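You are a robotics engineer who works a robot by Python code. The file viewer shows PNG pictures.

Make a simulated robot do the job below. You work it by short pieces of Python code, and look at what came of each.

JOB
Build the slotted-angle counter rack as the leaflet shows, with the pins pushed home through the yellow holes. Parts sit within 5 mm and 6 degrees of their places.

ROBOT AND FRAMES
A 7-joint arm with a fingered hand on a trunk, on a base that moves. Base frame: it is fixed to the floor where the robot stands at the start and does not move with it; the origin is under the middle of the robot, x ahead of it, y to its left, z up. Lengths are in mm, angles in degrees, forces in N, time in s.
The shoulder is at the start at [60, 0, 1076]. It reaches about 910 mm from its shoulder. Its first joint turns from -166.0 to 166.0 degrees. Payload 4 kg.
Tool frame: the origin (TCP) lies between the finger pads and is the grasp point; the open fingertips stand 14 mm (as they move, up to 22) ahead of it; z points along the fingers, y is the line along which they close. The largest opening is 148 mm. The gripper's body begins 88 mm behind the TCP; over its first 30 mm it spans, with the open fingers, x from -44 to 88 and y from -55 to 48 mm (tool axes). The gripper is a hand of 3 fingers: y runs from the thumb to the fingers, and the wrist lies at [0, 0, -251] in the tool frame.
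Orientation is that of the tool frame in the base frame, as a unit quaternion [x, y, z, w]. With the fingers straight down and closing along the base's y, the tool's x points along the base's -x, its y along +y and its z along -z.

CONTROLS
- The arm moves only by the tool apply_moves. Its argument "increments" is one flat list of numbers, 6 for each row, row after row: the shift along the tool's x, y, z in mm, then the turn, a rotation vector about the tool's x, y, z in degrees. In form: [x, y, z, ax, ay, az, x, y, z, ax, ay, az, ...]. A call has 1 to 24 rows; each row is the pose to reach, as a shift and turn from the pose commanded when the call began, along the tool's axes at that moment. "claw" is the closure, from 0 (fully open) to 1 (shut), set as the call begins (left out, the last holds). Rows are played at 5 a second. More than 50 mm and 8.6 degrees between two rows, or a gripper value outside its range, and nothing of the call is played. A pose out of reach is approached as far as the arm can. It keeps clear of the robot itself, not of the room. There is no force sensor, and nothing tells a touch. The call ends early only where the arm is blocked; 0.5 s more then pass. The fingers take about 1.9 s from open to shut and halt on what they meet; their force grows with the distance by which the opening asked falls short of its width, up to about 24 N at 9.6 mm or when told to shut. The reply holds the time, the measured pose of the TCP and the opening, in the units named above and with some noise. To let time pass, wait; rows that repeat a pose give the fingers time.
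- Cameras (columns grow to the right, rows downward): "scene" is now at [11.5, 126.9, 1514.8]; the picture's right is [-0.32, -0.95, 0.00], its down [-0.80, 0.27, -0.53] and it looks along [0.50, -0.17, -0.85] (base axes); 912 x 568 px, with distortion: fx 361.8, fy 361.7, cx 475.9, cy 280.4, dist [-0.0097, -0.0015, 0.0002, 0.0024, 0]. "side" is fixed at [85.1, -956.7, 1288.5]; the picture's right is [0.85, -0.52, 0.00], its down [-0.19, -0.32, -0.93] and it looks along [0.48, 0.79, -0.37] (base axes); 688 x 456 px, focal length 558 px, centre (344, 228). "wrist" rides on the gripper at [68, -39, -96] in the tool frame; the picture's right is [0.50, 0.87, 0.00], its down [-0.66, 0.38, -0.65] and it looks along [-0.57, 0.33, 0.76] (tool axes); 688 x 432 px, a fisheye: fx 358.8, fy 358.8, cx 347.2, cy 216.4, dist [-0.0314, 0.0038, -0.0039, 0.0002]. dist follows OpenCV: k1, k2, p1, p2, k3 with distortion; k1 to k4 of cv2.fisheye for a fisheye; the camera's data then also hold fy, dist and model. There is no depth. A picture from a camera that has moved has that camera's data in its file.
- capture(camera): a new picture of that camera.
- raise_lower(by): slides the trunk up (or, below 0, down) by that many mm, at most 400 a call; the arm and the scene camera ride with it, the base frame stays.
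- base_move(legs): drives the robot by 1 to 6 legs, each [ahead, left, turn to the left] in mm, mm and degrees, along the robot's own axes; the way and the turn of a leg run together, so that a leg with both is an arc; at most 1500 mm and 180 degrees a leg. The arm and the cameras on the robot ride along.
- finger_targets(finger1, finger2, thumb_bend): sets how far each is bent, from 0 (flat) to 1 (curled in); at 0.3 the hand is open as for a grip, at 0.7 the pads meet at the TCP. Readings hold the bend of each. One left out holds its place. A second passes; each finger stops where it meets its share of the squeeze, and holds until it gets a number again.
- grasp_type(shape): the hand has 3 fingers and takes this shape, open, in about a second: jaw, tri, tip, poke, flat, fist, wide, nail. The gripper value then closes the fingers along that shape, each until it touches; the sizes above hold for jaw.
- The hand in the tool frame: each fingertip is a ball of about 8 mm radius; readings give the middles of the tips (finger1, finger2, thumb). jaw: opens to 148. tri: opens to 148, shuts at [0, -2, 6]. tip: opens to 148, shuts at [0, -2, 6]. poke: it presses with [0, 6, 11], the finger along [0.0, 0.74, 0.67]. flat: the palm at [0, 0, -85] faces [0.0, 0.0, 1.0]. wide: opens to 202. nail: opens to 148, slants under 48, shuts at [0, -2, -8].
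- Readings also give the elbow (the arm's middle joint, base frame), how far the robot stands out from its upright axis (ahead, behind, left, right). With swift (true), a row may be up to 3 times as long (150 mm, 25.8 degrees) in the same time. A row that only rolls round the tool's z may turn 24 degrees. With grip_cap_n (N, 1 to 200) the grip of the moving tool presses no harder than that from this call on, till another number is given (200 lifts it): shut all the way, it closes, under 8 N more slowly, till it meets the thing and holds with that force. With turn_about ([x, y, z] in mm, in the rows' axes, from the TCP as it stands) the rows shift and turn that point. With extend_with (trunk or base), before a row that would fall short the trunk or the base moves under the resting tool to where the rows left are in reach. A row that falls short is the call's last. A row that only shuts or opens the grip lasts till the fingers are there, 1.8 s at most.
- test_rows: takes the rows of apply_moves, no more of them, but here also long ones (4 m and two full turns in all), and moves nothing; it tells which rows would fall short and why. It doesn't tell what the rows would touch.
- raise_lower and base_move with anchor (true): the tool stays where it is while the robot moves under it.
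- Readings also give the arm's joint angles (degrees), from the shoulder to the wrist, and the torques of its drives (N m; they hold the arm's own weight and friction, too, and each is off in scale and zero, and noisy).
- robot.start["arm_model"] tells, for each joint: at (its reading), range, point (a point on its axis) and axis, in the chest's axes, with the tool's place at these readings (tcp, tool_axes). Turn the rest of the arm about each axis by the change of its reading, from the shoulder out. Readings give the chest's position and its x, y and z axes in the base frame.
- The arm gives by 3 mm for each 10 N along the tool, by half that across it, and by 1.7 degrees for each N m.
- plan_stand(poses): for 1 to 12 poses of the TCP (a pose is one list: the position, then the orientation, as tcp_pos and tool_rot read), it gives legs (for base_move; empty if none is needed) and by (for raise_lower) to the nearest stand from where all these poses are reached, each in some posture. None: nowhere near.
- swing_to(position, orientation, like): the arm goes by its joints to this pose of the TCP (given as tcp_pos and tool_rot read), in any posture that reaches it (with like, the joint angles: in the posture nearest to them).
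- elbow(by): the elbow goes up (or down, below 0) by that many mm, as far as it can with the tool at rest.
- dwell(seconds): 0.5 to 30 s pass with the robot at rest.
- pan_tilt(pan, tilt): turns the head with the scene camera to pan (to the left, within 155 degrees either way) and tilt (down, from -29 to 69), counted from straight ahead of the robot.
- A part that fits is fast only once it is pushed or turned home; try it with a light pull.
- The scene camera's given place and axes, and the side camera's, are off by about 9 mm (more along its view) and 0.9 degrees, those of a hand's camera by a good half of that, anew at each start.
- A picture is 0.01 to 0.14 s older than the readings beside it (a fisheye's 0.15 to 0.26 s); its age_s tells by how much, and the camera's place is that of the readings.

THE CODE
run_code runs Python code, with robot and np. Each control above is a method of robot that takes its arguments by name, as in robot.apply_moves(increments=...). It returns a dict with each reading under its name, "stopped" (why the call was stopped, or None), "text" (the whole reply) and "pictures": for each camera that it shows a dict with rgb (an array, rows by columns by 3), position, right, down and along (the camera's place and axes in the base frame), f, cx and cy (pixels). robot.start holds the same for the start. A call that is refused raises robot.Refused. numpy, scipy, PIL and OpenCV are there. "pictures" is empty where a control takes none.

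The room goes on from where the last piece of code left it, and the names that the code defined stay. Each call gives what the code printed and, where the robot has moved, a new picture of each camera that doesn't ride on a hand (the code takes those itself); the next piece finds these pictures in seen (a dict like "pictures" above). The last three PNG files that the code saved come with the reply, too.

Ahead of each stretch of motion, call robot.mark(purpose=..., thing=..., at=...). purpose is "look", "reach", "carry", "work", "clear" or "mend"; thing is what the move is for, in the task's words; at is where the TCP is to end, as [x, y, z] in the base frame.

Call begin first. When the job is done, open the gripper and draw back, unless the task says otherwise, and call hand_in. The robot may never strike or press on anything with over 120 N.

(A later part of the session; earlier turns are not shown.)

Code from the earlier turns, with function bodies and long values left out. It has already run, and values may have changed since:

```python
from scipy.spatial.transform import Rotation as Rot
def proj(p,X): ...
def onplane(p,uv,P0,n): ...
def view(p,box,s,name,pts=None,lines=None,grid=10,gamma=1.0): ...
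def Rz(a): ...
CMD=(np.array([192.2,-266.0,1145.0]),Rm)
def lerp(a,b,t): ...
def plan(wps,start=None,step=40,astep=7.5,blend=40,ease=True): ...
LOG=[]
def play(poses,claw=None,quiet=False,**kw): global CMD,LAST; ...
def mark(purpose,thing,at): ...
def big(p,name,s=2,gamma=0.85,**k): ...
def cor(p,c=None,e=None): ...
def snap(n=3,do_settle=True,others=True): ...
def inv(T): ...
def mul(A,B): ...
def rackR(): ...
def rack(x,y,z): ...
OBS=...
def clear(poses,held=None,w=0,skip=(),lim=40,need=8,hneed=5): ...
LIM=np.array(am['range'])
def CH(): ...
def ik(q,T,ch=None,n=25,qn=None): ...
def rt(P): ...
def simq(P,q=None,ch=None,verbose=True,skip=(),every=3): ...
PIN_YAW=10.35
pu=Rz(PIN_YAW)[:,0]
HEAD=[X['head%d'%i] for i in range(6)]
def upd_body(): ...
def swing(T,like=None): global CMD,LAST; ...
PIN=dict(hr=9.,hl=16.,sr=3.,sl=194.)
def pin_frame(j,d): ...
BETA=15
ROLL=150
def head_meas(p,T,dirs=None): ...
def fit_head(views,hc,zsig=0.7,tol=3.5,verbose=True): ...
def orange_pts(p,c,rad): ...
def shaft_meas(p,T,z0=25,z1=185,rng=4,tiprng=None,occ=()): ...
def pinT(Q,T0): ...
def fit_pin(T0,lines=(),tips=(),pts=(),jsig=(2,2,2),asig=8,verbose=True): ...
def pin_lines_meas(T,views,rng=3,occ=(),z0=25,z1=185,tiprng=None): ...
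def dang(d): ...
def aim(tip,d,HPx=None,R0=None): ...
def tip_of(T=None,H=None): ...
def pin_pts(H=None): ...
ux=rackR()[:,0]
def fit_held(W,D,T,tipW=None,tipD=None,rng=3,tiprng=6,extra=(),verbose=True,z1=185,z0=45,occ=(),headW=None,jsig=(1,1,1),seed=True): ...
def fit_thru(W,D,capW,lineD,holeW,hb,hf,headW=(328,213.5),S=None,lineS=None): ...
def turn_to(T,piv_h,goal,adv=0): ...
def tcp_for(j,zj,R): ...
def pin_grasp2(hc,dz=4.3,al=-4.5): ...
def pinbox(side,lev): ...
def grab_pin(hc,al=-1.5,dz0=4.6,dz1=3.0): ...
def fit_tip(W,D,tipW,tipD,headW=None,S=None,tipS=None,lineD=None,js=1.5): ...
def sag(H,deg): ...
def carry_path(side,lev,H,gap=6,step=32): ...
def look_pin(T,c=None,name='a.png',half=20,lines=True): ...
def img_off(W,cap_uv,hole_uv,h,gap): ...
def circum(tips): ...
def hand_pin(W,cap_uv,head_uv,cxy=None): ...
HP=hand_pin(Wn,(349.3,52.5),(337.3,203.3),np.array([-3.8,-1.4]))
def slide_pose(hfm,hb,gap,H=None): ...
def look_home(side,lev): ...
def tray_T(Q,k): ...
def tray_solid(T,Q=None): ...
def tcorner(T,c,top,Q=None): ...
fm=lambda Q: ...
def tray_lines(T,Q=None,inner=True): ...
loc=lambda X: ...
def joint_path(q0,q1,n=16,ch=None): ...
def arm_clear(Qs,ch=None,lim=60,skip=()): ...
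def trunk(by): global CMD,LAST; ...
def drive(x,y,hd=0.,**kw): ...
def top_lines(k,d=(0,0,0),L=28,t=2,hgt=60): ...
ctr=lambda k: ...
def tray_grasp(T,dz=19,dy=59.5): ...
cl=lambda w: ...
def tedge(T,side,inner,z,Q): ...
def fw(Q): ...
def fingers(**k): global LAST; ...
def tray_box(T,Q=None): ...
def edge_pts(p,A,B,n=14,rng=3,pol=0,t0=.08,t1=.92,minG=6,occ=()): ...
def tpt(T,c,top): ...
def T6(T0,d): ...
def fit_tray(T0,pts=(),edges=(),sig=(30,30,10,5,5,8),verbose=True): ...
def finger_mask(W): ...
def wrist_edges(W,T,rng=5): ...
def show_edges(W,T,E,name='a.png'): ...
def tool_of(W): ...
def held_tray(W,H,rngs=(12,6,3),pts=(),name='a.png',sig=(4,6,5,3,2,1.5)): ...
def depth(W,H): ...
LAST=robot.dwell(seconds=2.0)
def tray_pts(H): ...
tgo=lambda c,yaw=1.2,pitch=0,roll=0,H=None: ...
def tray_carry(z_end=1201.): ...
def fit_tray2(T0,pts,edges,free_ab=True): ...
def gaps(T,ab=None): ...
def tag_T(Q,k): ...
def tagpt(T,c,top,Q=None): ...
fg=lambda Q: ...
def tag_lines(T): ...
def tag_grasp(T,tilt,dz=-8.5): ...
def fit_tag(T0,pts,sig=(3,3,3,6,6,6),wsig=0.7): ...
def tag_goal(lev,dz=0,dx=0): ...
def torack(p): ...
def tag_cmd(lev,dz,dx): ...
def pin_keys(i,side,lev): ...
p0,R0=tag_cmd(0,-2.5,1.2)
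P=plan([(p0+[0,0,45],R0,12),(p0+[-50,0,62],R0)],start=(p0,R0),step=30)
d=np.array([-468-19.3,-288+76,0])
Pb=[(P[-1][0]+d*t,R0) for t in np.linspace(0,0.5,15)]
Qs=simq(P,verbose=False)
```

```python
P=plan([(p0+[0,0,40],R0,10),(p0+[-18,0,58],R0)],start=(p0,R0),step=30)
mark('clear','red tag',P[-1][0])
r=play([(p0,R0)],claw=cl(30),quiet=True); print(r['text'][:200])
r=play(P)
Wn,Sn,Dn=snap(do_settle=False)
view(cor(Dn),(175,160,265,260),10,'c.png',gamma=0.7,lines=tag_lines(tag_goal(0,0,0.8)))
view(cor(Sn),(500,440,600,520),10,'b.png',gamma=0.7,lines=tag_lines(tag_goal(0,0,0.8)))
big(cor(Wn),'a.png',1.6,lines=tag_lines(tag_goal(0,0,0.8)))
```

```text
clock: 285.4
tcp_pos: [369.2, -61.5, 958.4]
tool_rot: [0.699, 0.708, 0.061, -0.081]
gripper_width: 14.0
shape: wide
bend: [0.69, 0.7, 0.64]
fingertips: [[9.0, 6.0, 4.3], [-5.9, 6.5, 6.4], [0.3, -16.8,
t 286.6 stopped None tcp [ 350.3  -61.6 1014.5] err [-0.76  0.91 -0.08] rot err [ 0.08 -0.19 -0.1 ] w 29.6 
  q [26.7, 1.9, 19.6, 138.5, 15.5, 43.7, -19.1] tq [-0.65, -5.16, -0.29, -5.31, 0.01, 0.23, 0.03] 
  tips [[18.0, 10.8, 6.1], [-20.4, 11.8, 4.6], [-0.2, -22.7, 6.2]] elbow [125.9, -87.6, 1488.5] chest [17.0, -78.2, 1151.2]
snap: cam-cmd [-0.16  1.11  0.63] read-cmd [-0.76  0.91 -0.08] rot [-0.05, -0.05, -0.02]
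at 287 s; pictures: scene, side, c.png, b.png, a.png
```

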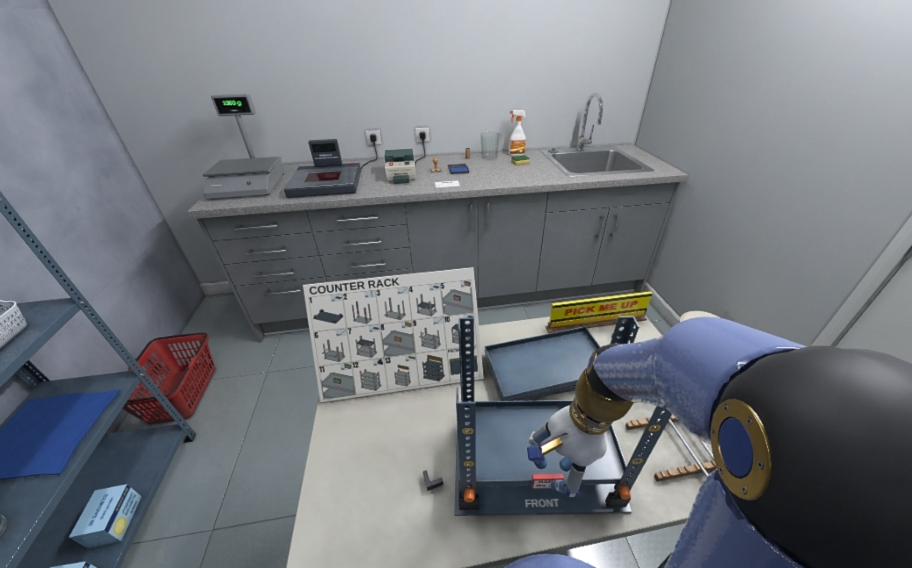

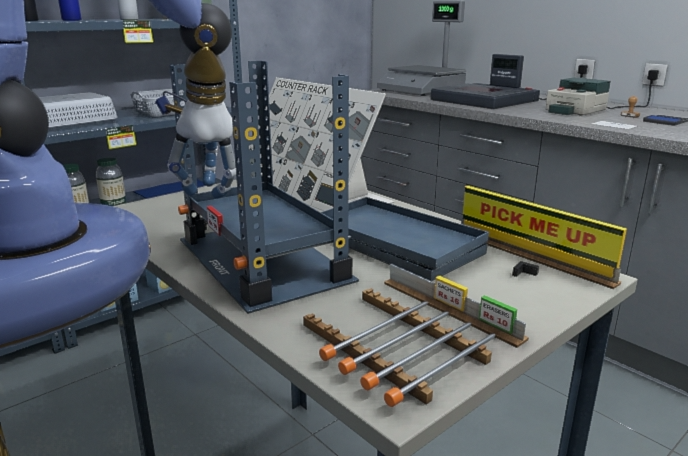

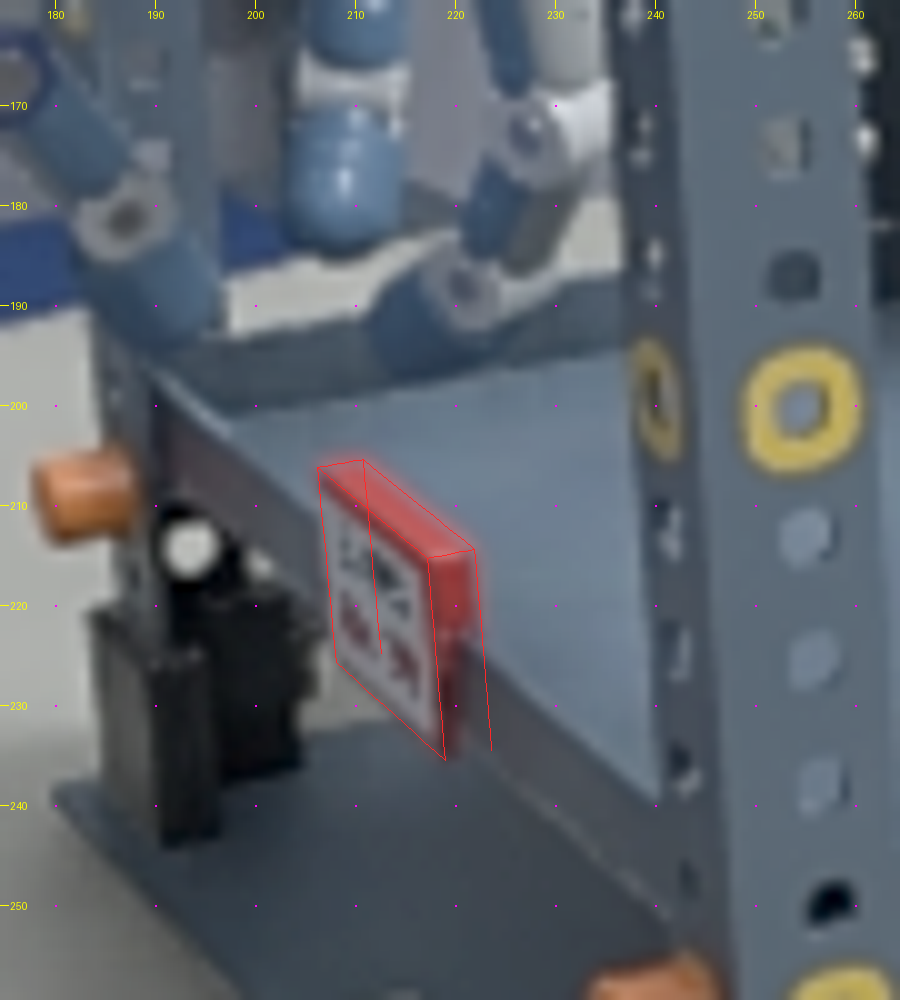

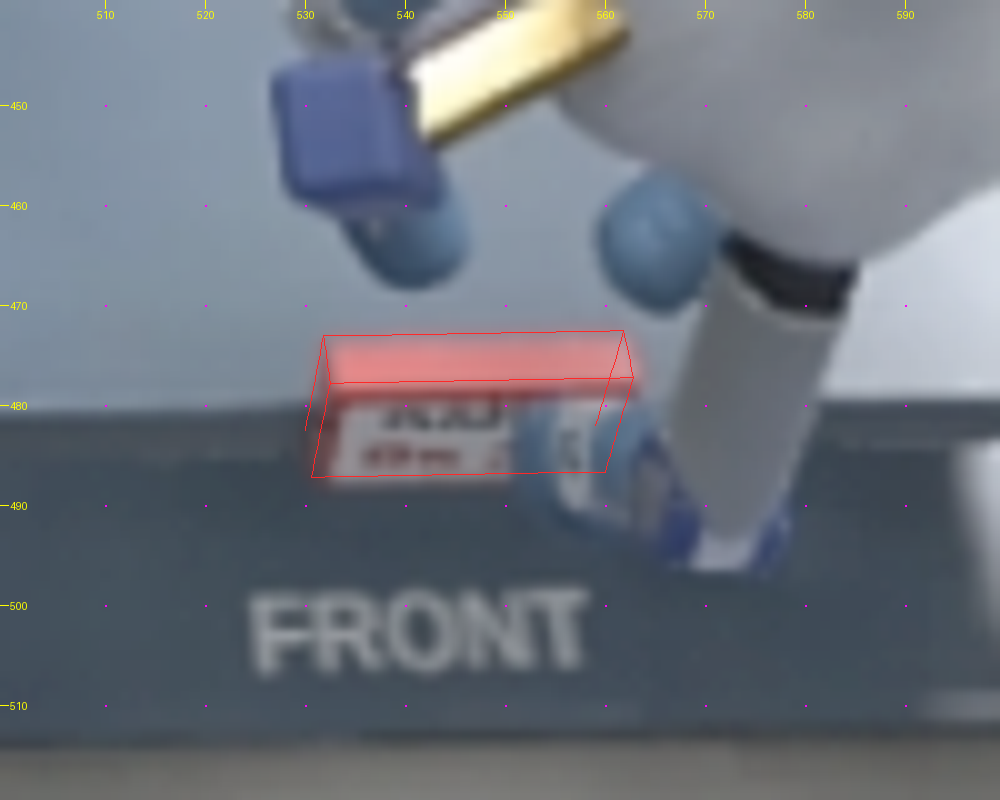

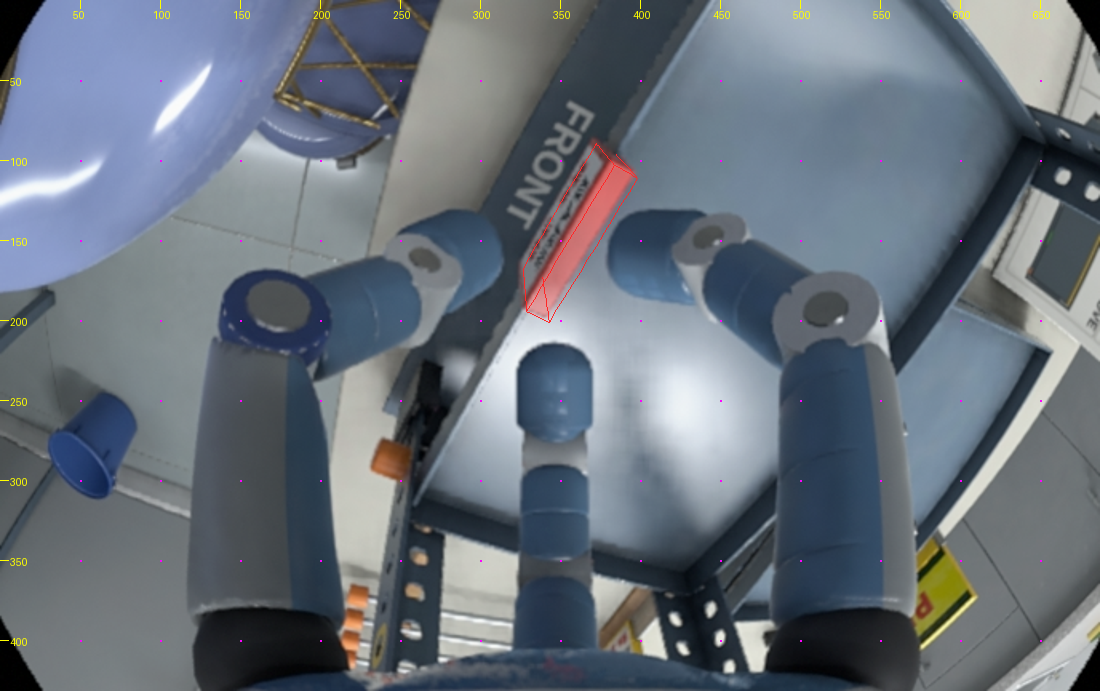

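```python
g=pin_grasp2(HEAD[2]+[1.2,0,0],4.3,-2.2); hov=(g[0]-g[1][:,2]*32,g[1])
mark('reach','pin',hov[0]); drive(-468,-288,0.)
stg=(hov[0]-hov[1][:,2]*70+[0,0,15],hov[1])
for T in (stg,hov):
    q1,e=ik([15,75,-1,70,-40,-44,84],T); print(q1,e)
    Pj,Qj=joint_path(np.array(LAST['joint angles']),q1)
    print([np.round(p[0]).astype(int).tolist() for p in Pj])
    try: clear(Pj,w=30)
    except AssertionError as ex: print(ex)
    arm_clear(Qj)
```

```text
base [ 19.2 -76.    0.3] -> [-475.1, -287.7, 0.4] None tcp [-139.2 -275.1 1014.2] chest [-472.5, -291.0, 1150.1]
[ 19.92  65.34  -2.87  89.2  -38.34 -55.36  78.25] 0.0004239771546751927
[[-139, -275, 1014], [-97, -298, 1005], [-56, -321, 997], [-15, -344, 989], [25, -366, 983], [63, -387, 977], [99, -406, 971], [132, -423, 966], [164, -437, 961], [192, -448, 957], [217, -455, 952], [239, -458, 947], [257, -457, 941], [270, -451, 934], [280, -442, 926], [284, -429, 917]]
16 rows; clearances {}
arm clearance {}
[ 17.34  76.72  -1.63  68.21 -39.23 -46.14  83.48] 0.004229926699212915
[[-139, -275, 1014], [-90, -297, 1007], [-41, -319, 1000], [6, -342, 993], [53, -364, 986], [97, -385, 979], [139, -404, 972], [178, -422, 964], [214, -437, 957], [246, -448, 949], [275, -455, 941], [300, -457, 932], [320, -455, 922], [335, -447, 911], [346, -434, 898], [351, -417, 883]]
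16 rows; clearances {('table', 'hand'): (11, 15.0, 11), ('pins', 'hand'): (6, 15.0, 15)}
TOO CLOSE
arm clearance {}
at 290 s; pictures: scene, side
```

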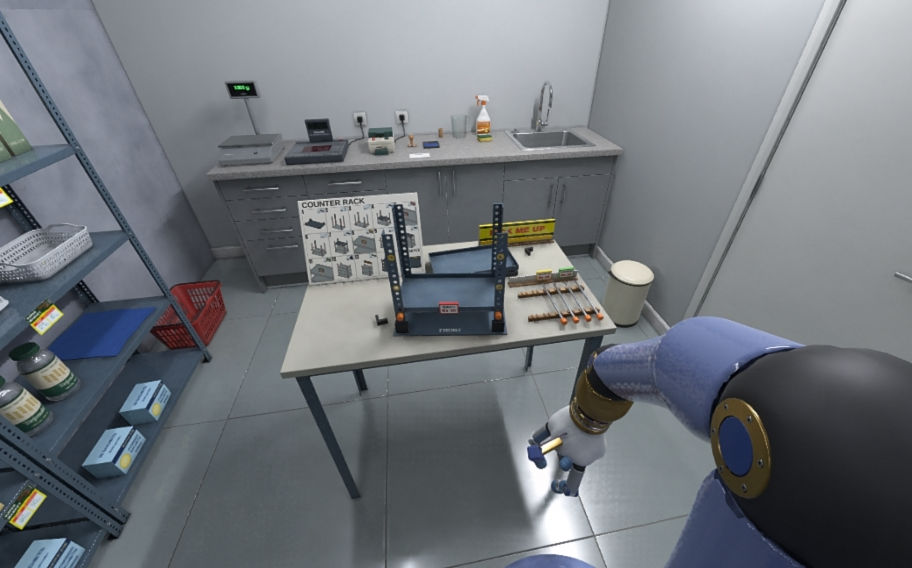

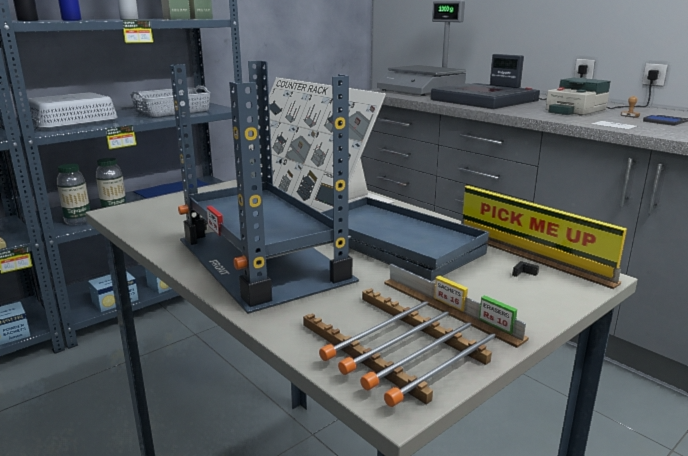

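```python
swing(stg,like=[20,65,-3,89,-38,-55,78])
P=plan([hov],step=30); r=play(P,claw=cl(22),grip_cap_n=200)
Wn,Sn,Dn=snap()
hc=fit_head([Wn,Dn],HEAD[2]+[1,0,0]); print(hc-HEAD[2])
Tp=pin_frame(hc+pu*PIN['hl']/2,pu); look_pin(Tp,c=hc,half=30)
```

```text
t 292.5 stopped None tcp [ 284.9 -428.7  915.7] err [ 0.68  0.45 -0.91] rot err [0.06 0.04 0.08] w 29.5 
  q [19.2, 65.6, -3.9, 89.0, -38.1, -55.7, 79.0] tq [-0.15, -19.79, -0.08, -4.81, 0.22, -1.01, -0.02] 
  tips [[19.9, 11.4, 5.9], [-20.4, 11.8, 4.6], [-0.2, -22.7, 6.2]] elbow [-108.9, -393.8, 1259.9] chest [-472.6, -291.1, 1150.3]
t 293.9 stopped None tcp [ 351.2 -416.8  884.9] err [0.46 0.2  1.4 ] rot err [ 0.05 -0.03  0.12] w 22.0 
  q [17.2, 76.8, -1.9, 68.0, -39.3, -46.2, 83.8] tq [-0.59, -20.61, -0.12, -5.89, 0.34, -0.82, 0.0] 
  tips [[15.7, 9.1, 6.7], [-16.0, 10.1, 5.8], [0.0, -19.1, 5.8]] elbow [-90.2, -389.1, 1190.2] chest [-472.6, -291.0, 1150.3]
snap: cam-cmd [ 0.37 -0.2   0.27] read-cmd [0.86 0.3  1.6 ] rot [-0.02, 0.03, 0.01]
n 62 rms 0.72
   c [389.56, -411.03, 869.28] +- [0.33, 0.15, 0.21]
[ 1.75 -1.02 -0.08]
at 294 s; pictures: scene, side, a.png
```

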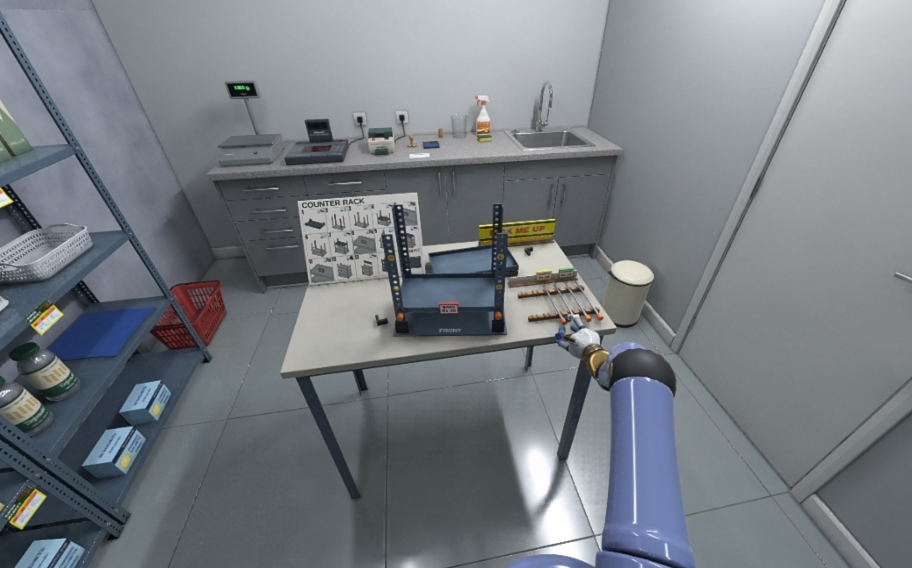

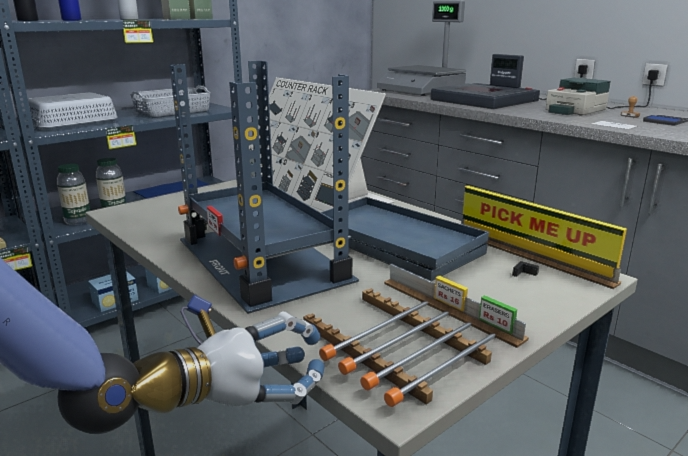

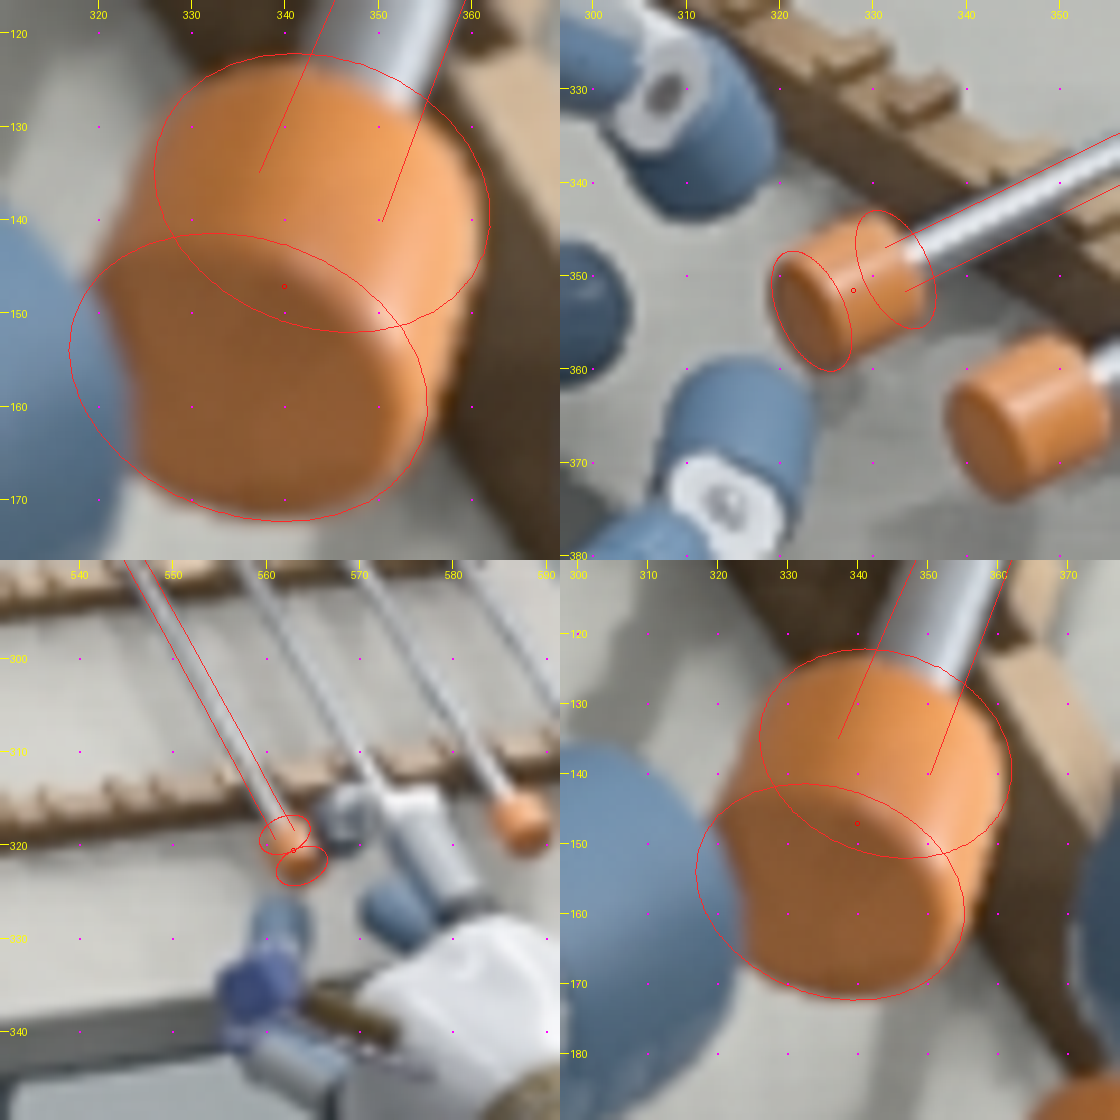

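```python
HP=grab_pin(hc); print(LAST['gripper_width'])
mark('carry','pin',rack(-90,-144.1,176)-ux*215)
r=play(plan([(CMD[0]+[0,0,38],CMD[1])],step=14))
Wn,Sn,Dn=snap(); Tp=mul(CMD,sag(HP,4)); look_pin(Tp)
print(proj(cor(Wn),Tp[0]+Tp[1][:,2]*189.5),proj(cor(Dn),Tp[0]+Tp[1][:,2]*194.5),proj(cor(Wn),Tp[0]-Tp[1][:,2]*15.5))
```

```text
t 296.3 stopped None tcp [ 382.8 -409.6  875.6] err [0.42 2.74 1.77] rot err [ 0.04 -0.   -0.07] w 15.6 
  q [16.2, 82.9, -1.2, 55.4, -42.2, -40.3, 88.6] tq [-0.44, -20.82, -0.05, -6.26, 0.24, -0.82, 0.01] 
  tips [[12.1, 7.0, 5.8], [-15.3, 8.8, 6.7], [0.0, -16.6, 5.4]] elbow [-86.8, -382.7, 1155.3] chest [-472.5, -291.0, 1150.3]
15.6
t 297.8 stopped None tcp [ 381.7 -412.1  912.5] err [-0.68  0.24  0.67] rot err [-0.06  0.09  0.  ] w 15.6 
  q [16.4, 76.9, -1.0, 60.6, -43.1, -39.7, 89.3] tq [-0.36, -21.03, 0.07, -6.89, 0.34, -1.01, 0.03] 
  tips [[5.5, 4.1, 4.1], [-11.5, 9.3, 4.8], [0.0, -14.5, 4.8]] elbow [-90.1, -385.4, 1192.5] chest [-472.4, -291.0, 1150.3]
snap: cam-cmd [-0.65  0.01  0.73] read-cmd [-0.68  0.24  0.57] rot [-0.02, 0.03, -0.07]
[[382.46  33.8 ]] [[429.26 288.42]] [[336.81 200.18]]
at 298 s; pictures: scene, side, a.png
```

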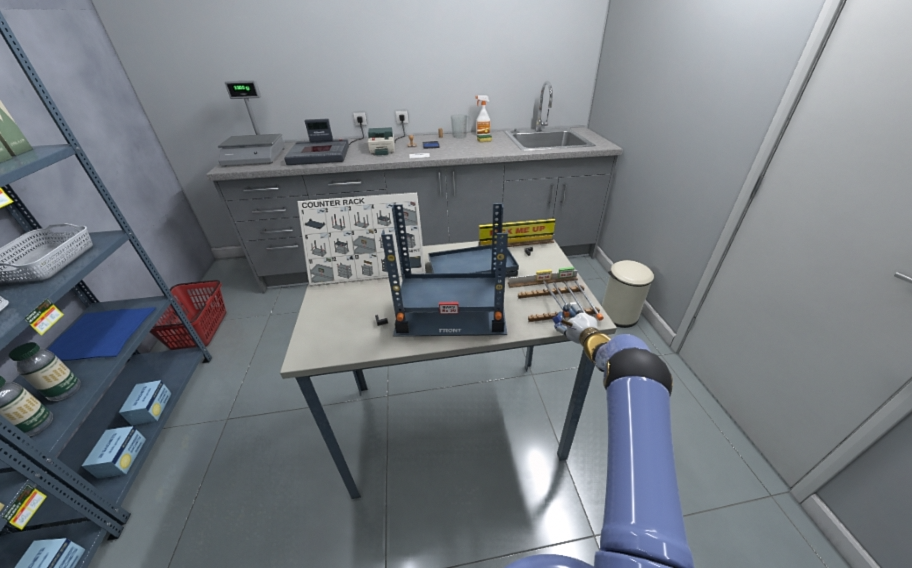

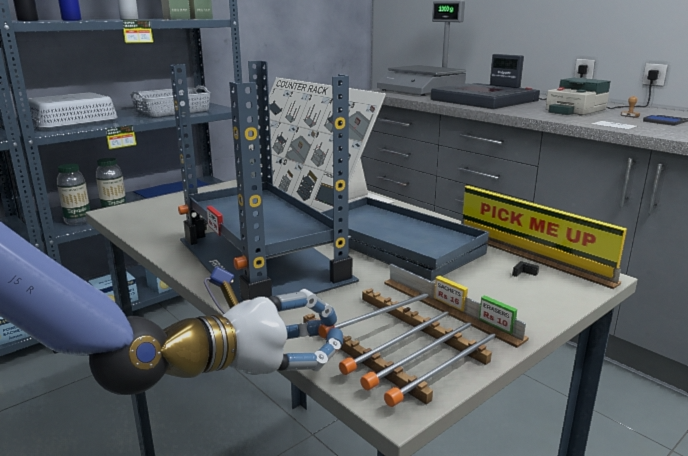

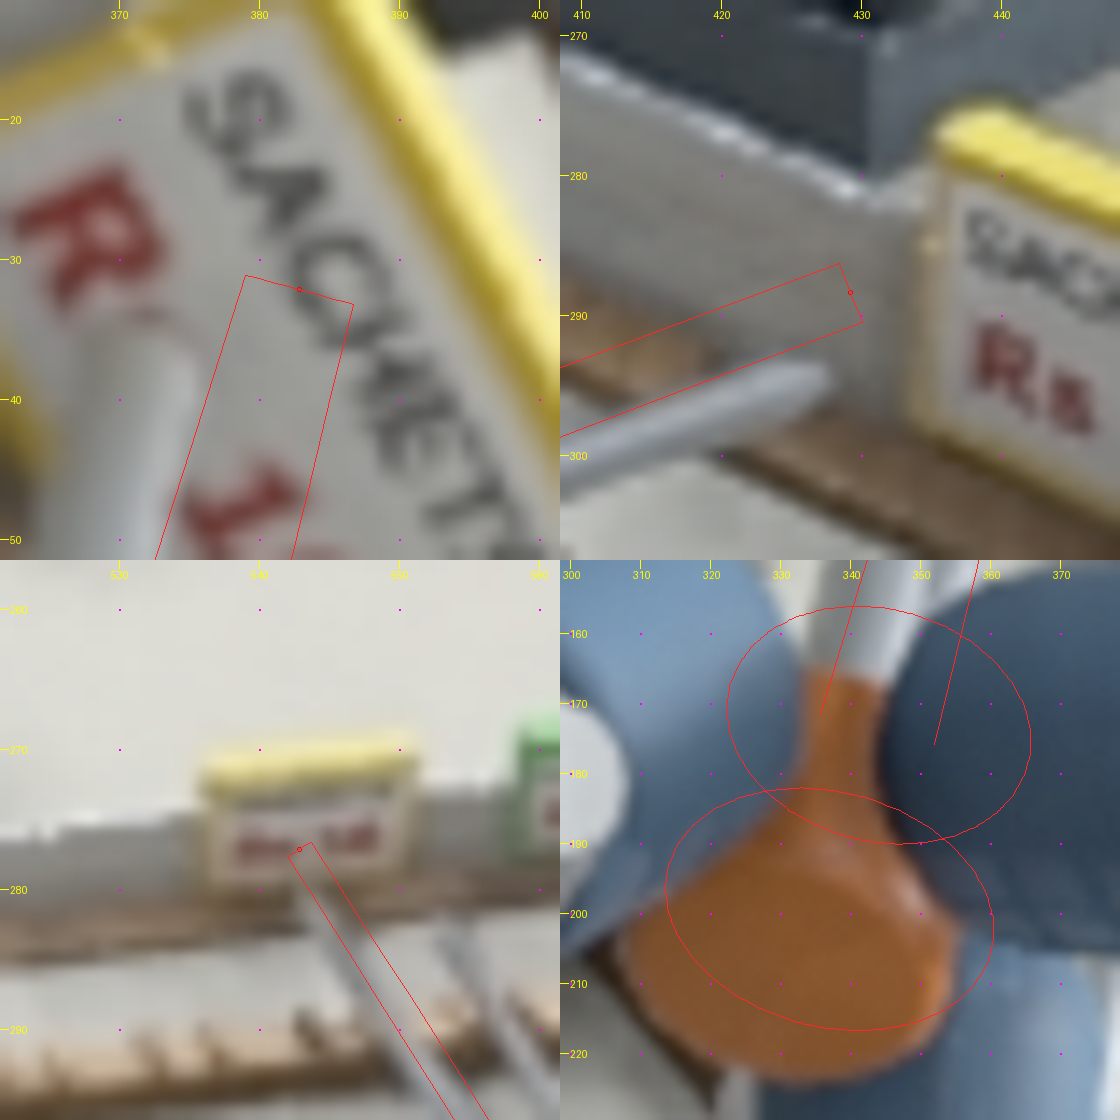

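```python
for i in (75,76,77,78,79,99,100,101,102,103): r=LOG[i][1]; print(i,r['clock'],r['fingertips'],r['gripper_width'],circum(np.array(r['fingertips'])))
print(circum(np.array(LAST['fingertips'])))
T=fit_tip(Wn,Dn,(371,37),(427.3,294.3),(331,208),js=3)
Hh=hand_pin(Wn,(371,37),(331,208)); print(Hh[0],dang(CMD[1]@Hh[1][:,2]))
look_pin(T); big(Wn,'b.png',2)
```

```text
75 132.4 [[9.3, 4.8, 7.3], [-16.5, 10.6, 6.3], [-0.4, -17.9, 6.1]] 14.8 (array([-5.82, -2.16]), np.float64(16.643579332067446))
76 134.4 [[4.1, 3.2, 4.1], [-15.1, 8.8, 5.3], [0.1, -13.1, 3.7]] 15.2 (array([-7.97, -2.48]), np.float64(13.341428532404413))
77 138.2 [[3.8, 2.9, 4.4], [-16.5, 8.8, 5.3], [0.1, -13.1, 3.7]] 14.8 (array([-8.81, -2.61]), np.float64(13.761438086049782))
78 140.4 [[4.4, 2.9, 3.2], [-16.7, 7.3, 5.0], [0.1, -14.3, 4.6]] 15.0 (array([-7.87, -3.17]), np.float64(13.692728525137412))
79 143.5 [[4.8, 2.8, 5.1], [-15.0, 9.5, 4.2], [-0.5, -14.0, 4.2]] 15.0 (array([-7.99, -2.4 ]), np.float64(13.809658424239315))
99 170.6 [[11.8, 6.0, 6.0], [-14.6, 9.1, 6.4], [-0.3, -16.5, 6.4]] 16.3 (array([-2.39, -0.87]), np.float64(15.766025163603032))
100 172.1 [[8.9, 5.1, 5.4], [-11.7, 9.5, 4.5], [0.4, -14.5, 4.8]] 14.8 (array([-3.23, -1.28]), np.float64(13.708749121242413))
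101 177.6 [[8.9, 5.1, 5.4], [-13.3, 8.8, 5.3], [0.4, -14.5, 4.8]] 15.4 (array([-3.55, -1.14]), np.float64(13.927310081277867))
102 179.7 [[8.9, 5.1, 5.4], [-13.3, 8.8, 5.3], [0.1, -14.9, 5.3]] 15.0 (array([-3.58, -1.34]), np.float64(14.04742613887937))
103 180.8 [[8.9, 5.1, 5.4], [-13.3, 8.8, 5.3], [0.1, -14.9, 5.3]] 15.0 (array([-3.58, -1.34]), np.float64(14.04742613887937))
(array([-5.93, -2.89]), np.float64(13.398643504315134))
n 11 rms 0.55
   j [-4.32, 1.47, -1.49] +- [0.89, 0.86, 1.0]
   a [-5.84, -0.95] +- [0.23, 0.33]
  res [0.1, 0.3, -0.3, -0.1, 0.1, -0.2]
pin junction [ 395.98 -411.35  902.96] dir [11.3, -5.84] tip [ 585.71 -373.43  883.16] in hand [-5.11 -1.26 15.39]
[-3.85 -2.09 13.53] [11.11, -6.05]
at 298 s; pictures: a.png, b.png
```

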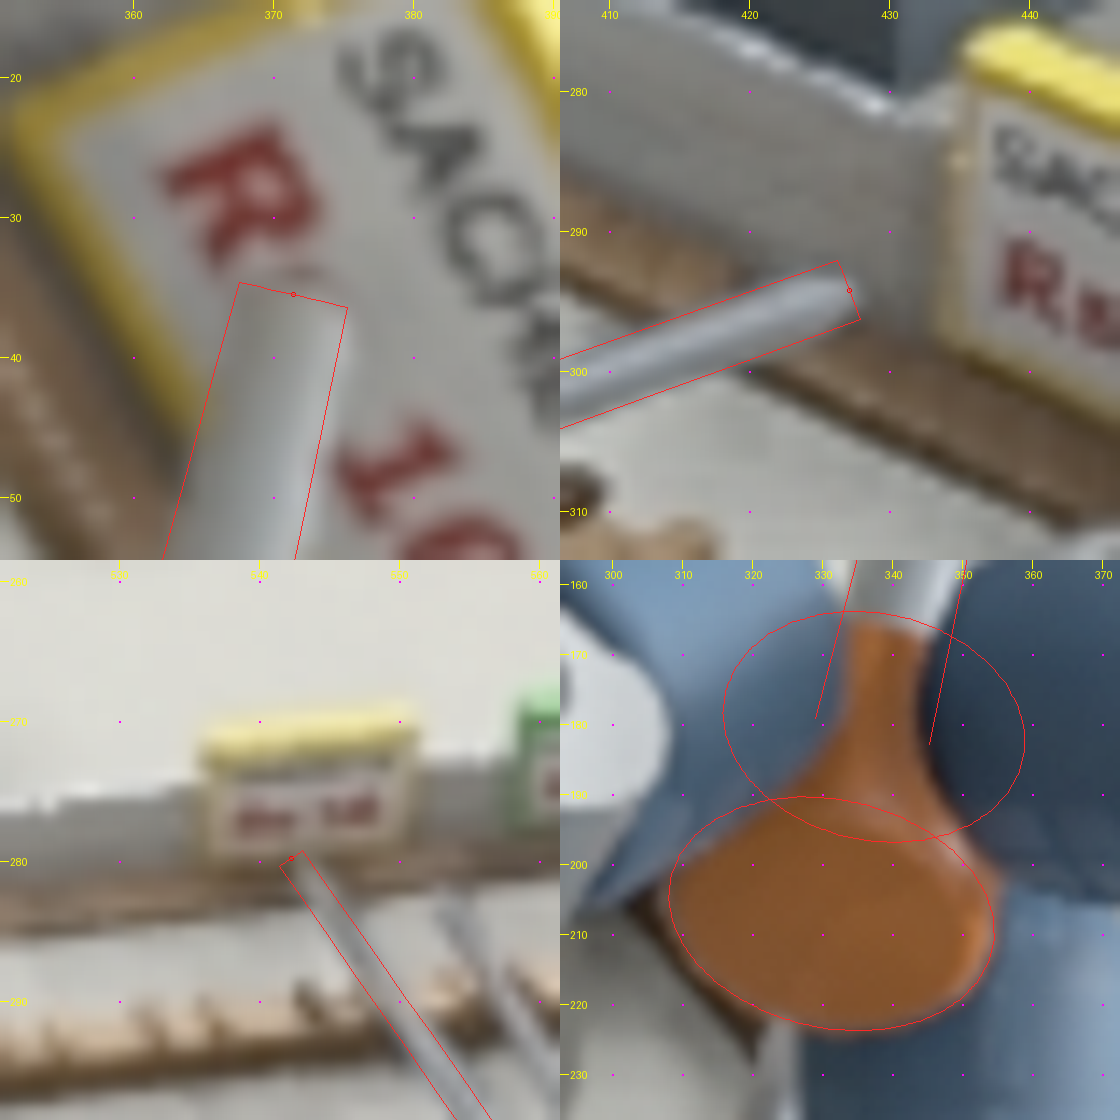

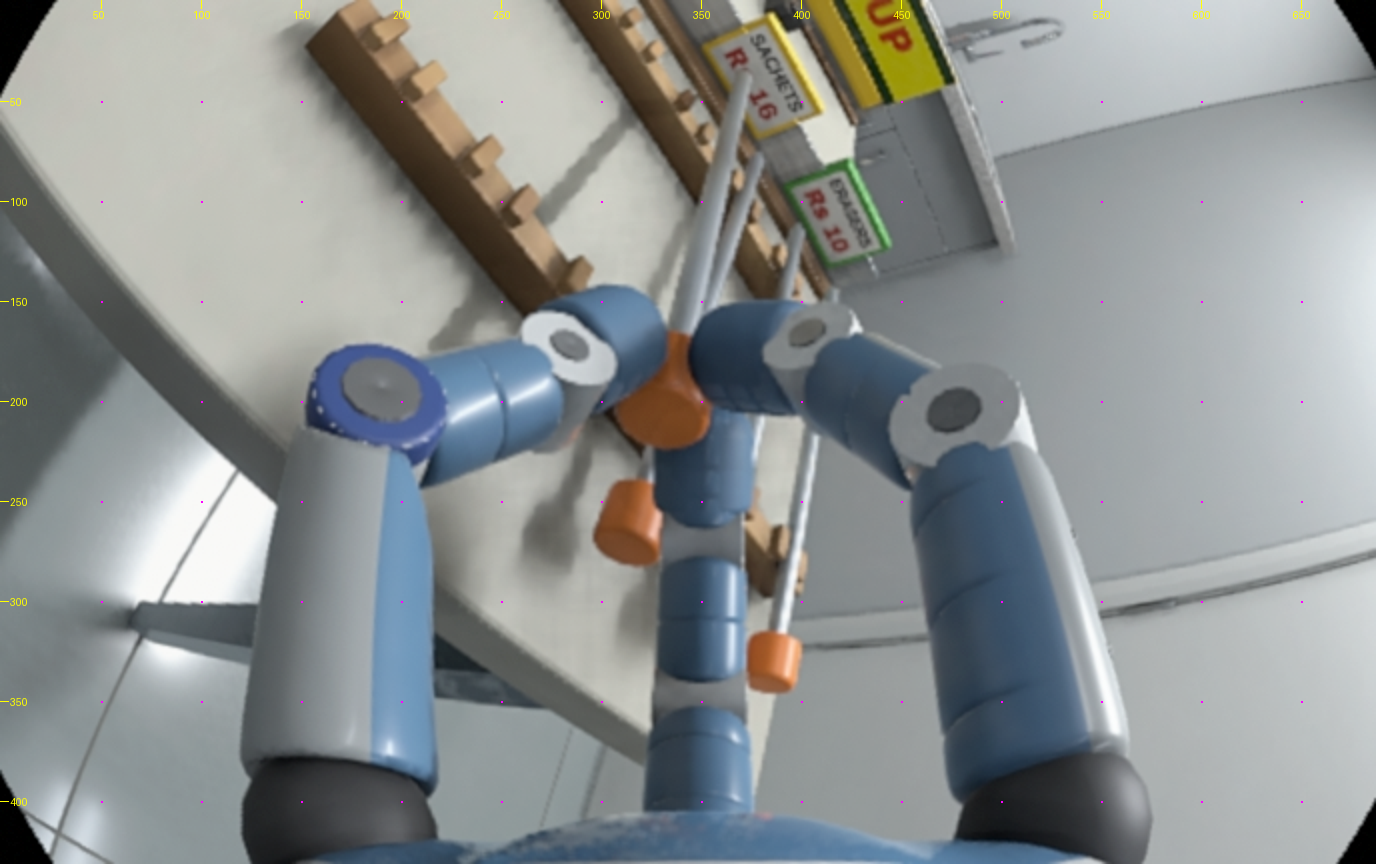

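```python
HP=mul(inv(CMD),T); HS=sag(HP,6.5)
def carry_path(side,lev,H,gap=7,step=32):
    hf=rack(-90,144.1*side,76+100*lev); t0=tip_of(H=H); z=hf[2]
    G=aim(hf-ux*gap,ux,H)
    W0=(CMD[0]+[-12,3,45],CMD[1])
    W1=aim([400,min(-285,t0[1]+60),min(z,t0[2]+0.7*(z-t0[2])+10)],Rz(7)@[1,0,0],H)
    W2=aim([322,-262,z],Rz(3)@[1,0,0],H); W3=aim(hf-ux*36,ux,H)
    return plan([(*W0,35),(*W1,60),(*W2,35),(*W3,22),G],step=step),hf
def pin_pts(H): return np.array([H[0]+H[1][:,2]*s for s in np.linspace(20,194.5,14)])
P,hf=carry_path(-1,1,HS)
clear(P[1:],held=pin_pts(HS),w=16,skip=(),hneed=4); Qs=simq(P,every=5); rt(P)
```

```text
15 rows; clearances {('pins', 'held'): (24, 0.0), ('postFR', 'held'): (7, 14.0)}
0 [ 16  74  -1  64 -43 -40  89] err 0.0 elbow [ -92. -383. 1208.]
5 [ 14  56   0 105 -24 -66  68] err 0.0 elbow [-121. -363. 1307.]
10 [ 10  47   7 135  -8 -88  55] err 0.0 elbow [-146. -330. 1356.]
15 [  3  47  19 132  11 -87  46] err 0.0 elbow [-144. -290. 1357.]
forearm clearance {} max q4 139
every row is in reach
at 298 s; pictures: scene, side
```

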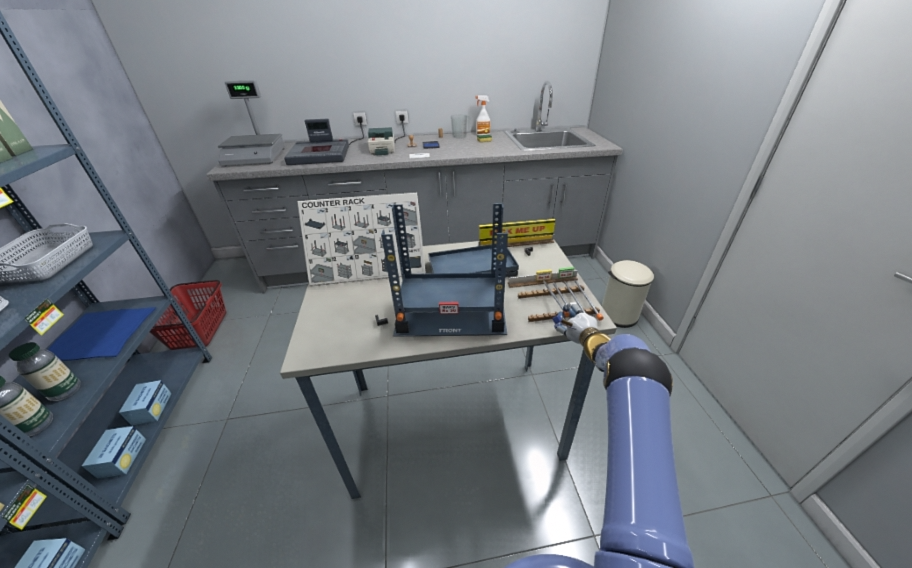

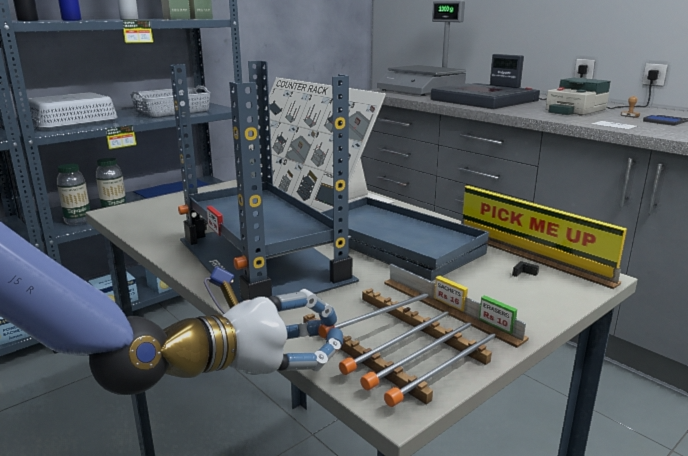

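```python
mark('carry','pin',P[-1][0]); r=play(P); HP=HS
Wn,Sn,Dn=snap(); Tp=mul(CMD,HP); look_pin(Tp,half=24)
def pin_px(Tp): print('capW',proj(cor(Wn),Tp[0]+Tp[1][:,2]*189.5),'tipD',proj(cor(Dn),Tp[0]+Tp[1][:,2]*194.5),'headW',proj(cor(Wn),Tp[0]-Tp[1][:,2]*15.5),'holeW',proj(cor(Wn),hf),'holeD',proj(cor(Dn),hf))
pin_px(Tp)
```

```text
t 301.9 stopped None tcp [ 144.  -201.9 1034.2] err [1.37 3.04 1.38] rot err [-0.01 -0.1   0.21] w 15.5 
  q [-1.8, 45.3, 14.3, 132.2, 12.3, -86.3, 49.6] tq [0.03, -14.56, 0.68, -2.62, -0.31, -1.1, 0.04] 
  tips [[5.2, 4.0, 3.6], [-13.2, 7.8, 4.2], [0.0, -14.4, 5.6]] elbow [-147.4, -269.8, 1361.0] chest [-472.9, -290.4, 1149.6]
snap: cam-cmd [0.49 1.33 0.49] read-cmd [1.27 2.94 1.38] rot [0.07, -0.05, 0.07]
capW [[348.5   50.11]] tipD [[235.86 200.26]] headW [[333.72 210.42]] holeW [[348.86  46.45]] holeD [[240.28 199.46]]
at 302 s; pictures: scene, side, a.png
```

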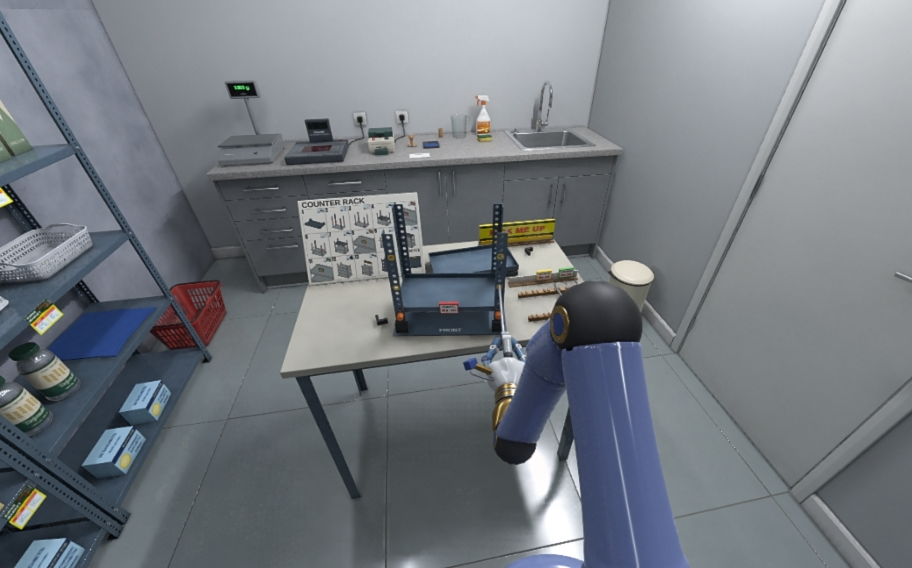

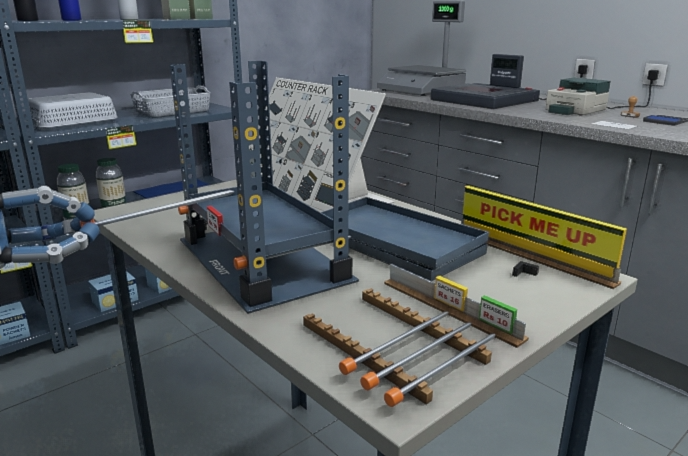

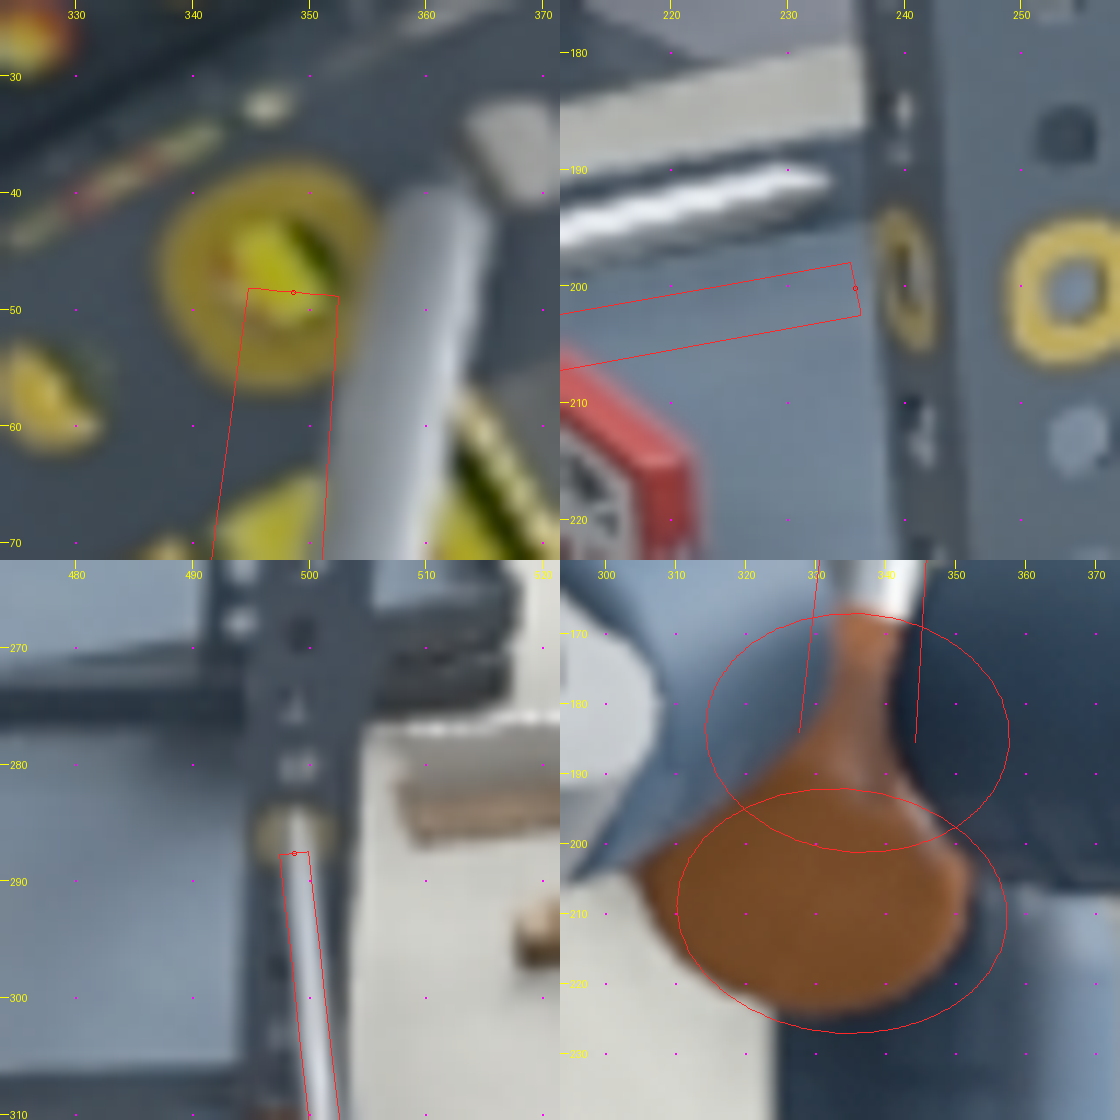

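```python
T=fit_tip(Wn,Dn,(361.2,42),(233.3,190.8),(328,207.5),js=3)
off=img_off(Wn,(361.2,42),(347.3,47.2),hf,-(T[0]+T[1][:,2]*194.5-hf)@ux); print('img off',off,'abs off',T[0]+T[1][:,2]*194.5-hf)
print(onplane(cor(Wn),(347.3,47.2),hf,ux)[0]-hf)
look_pin(T,half=24)
```

```text
n 11 rms 0.45
   j [0.7, -3.14, -1.45] +- [0.55, 0.65, 0.75]
   a [3.97, 0.36] +- [0.21, 0.28]
  res [0.3, -0.4, 0.3, 0.5, 0.0, 0.2]
pin junction [ 156.31 -203.2  1026.84] dir [0.84, 3.97] tip [ 350.32 -200.37 1040.31] in hand [-3.81 -4.1  13.95]
img off [-0.04  1.7  15.07] abs off [-8.96  1.72 14.16]
[-0.    0.05 -1.58]
at 302 s; pictures: a.png
```

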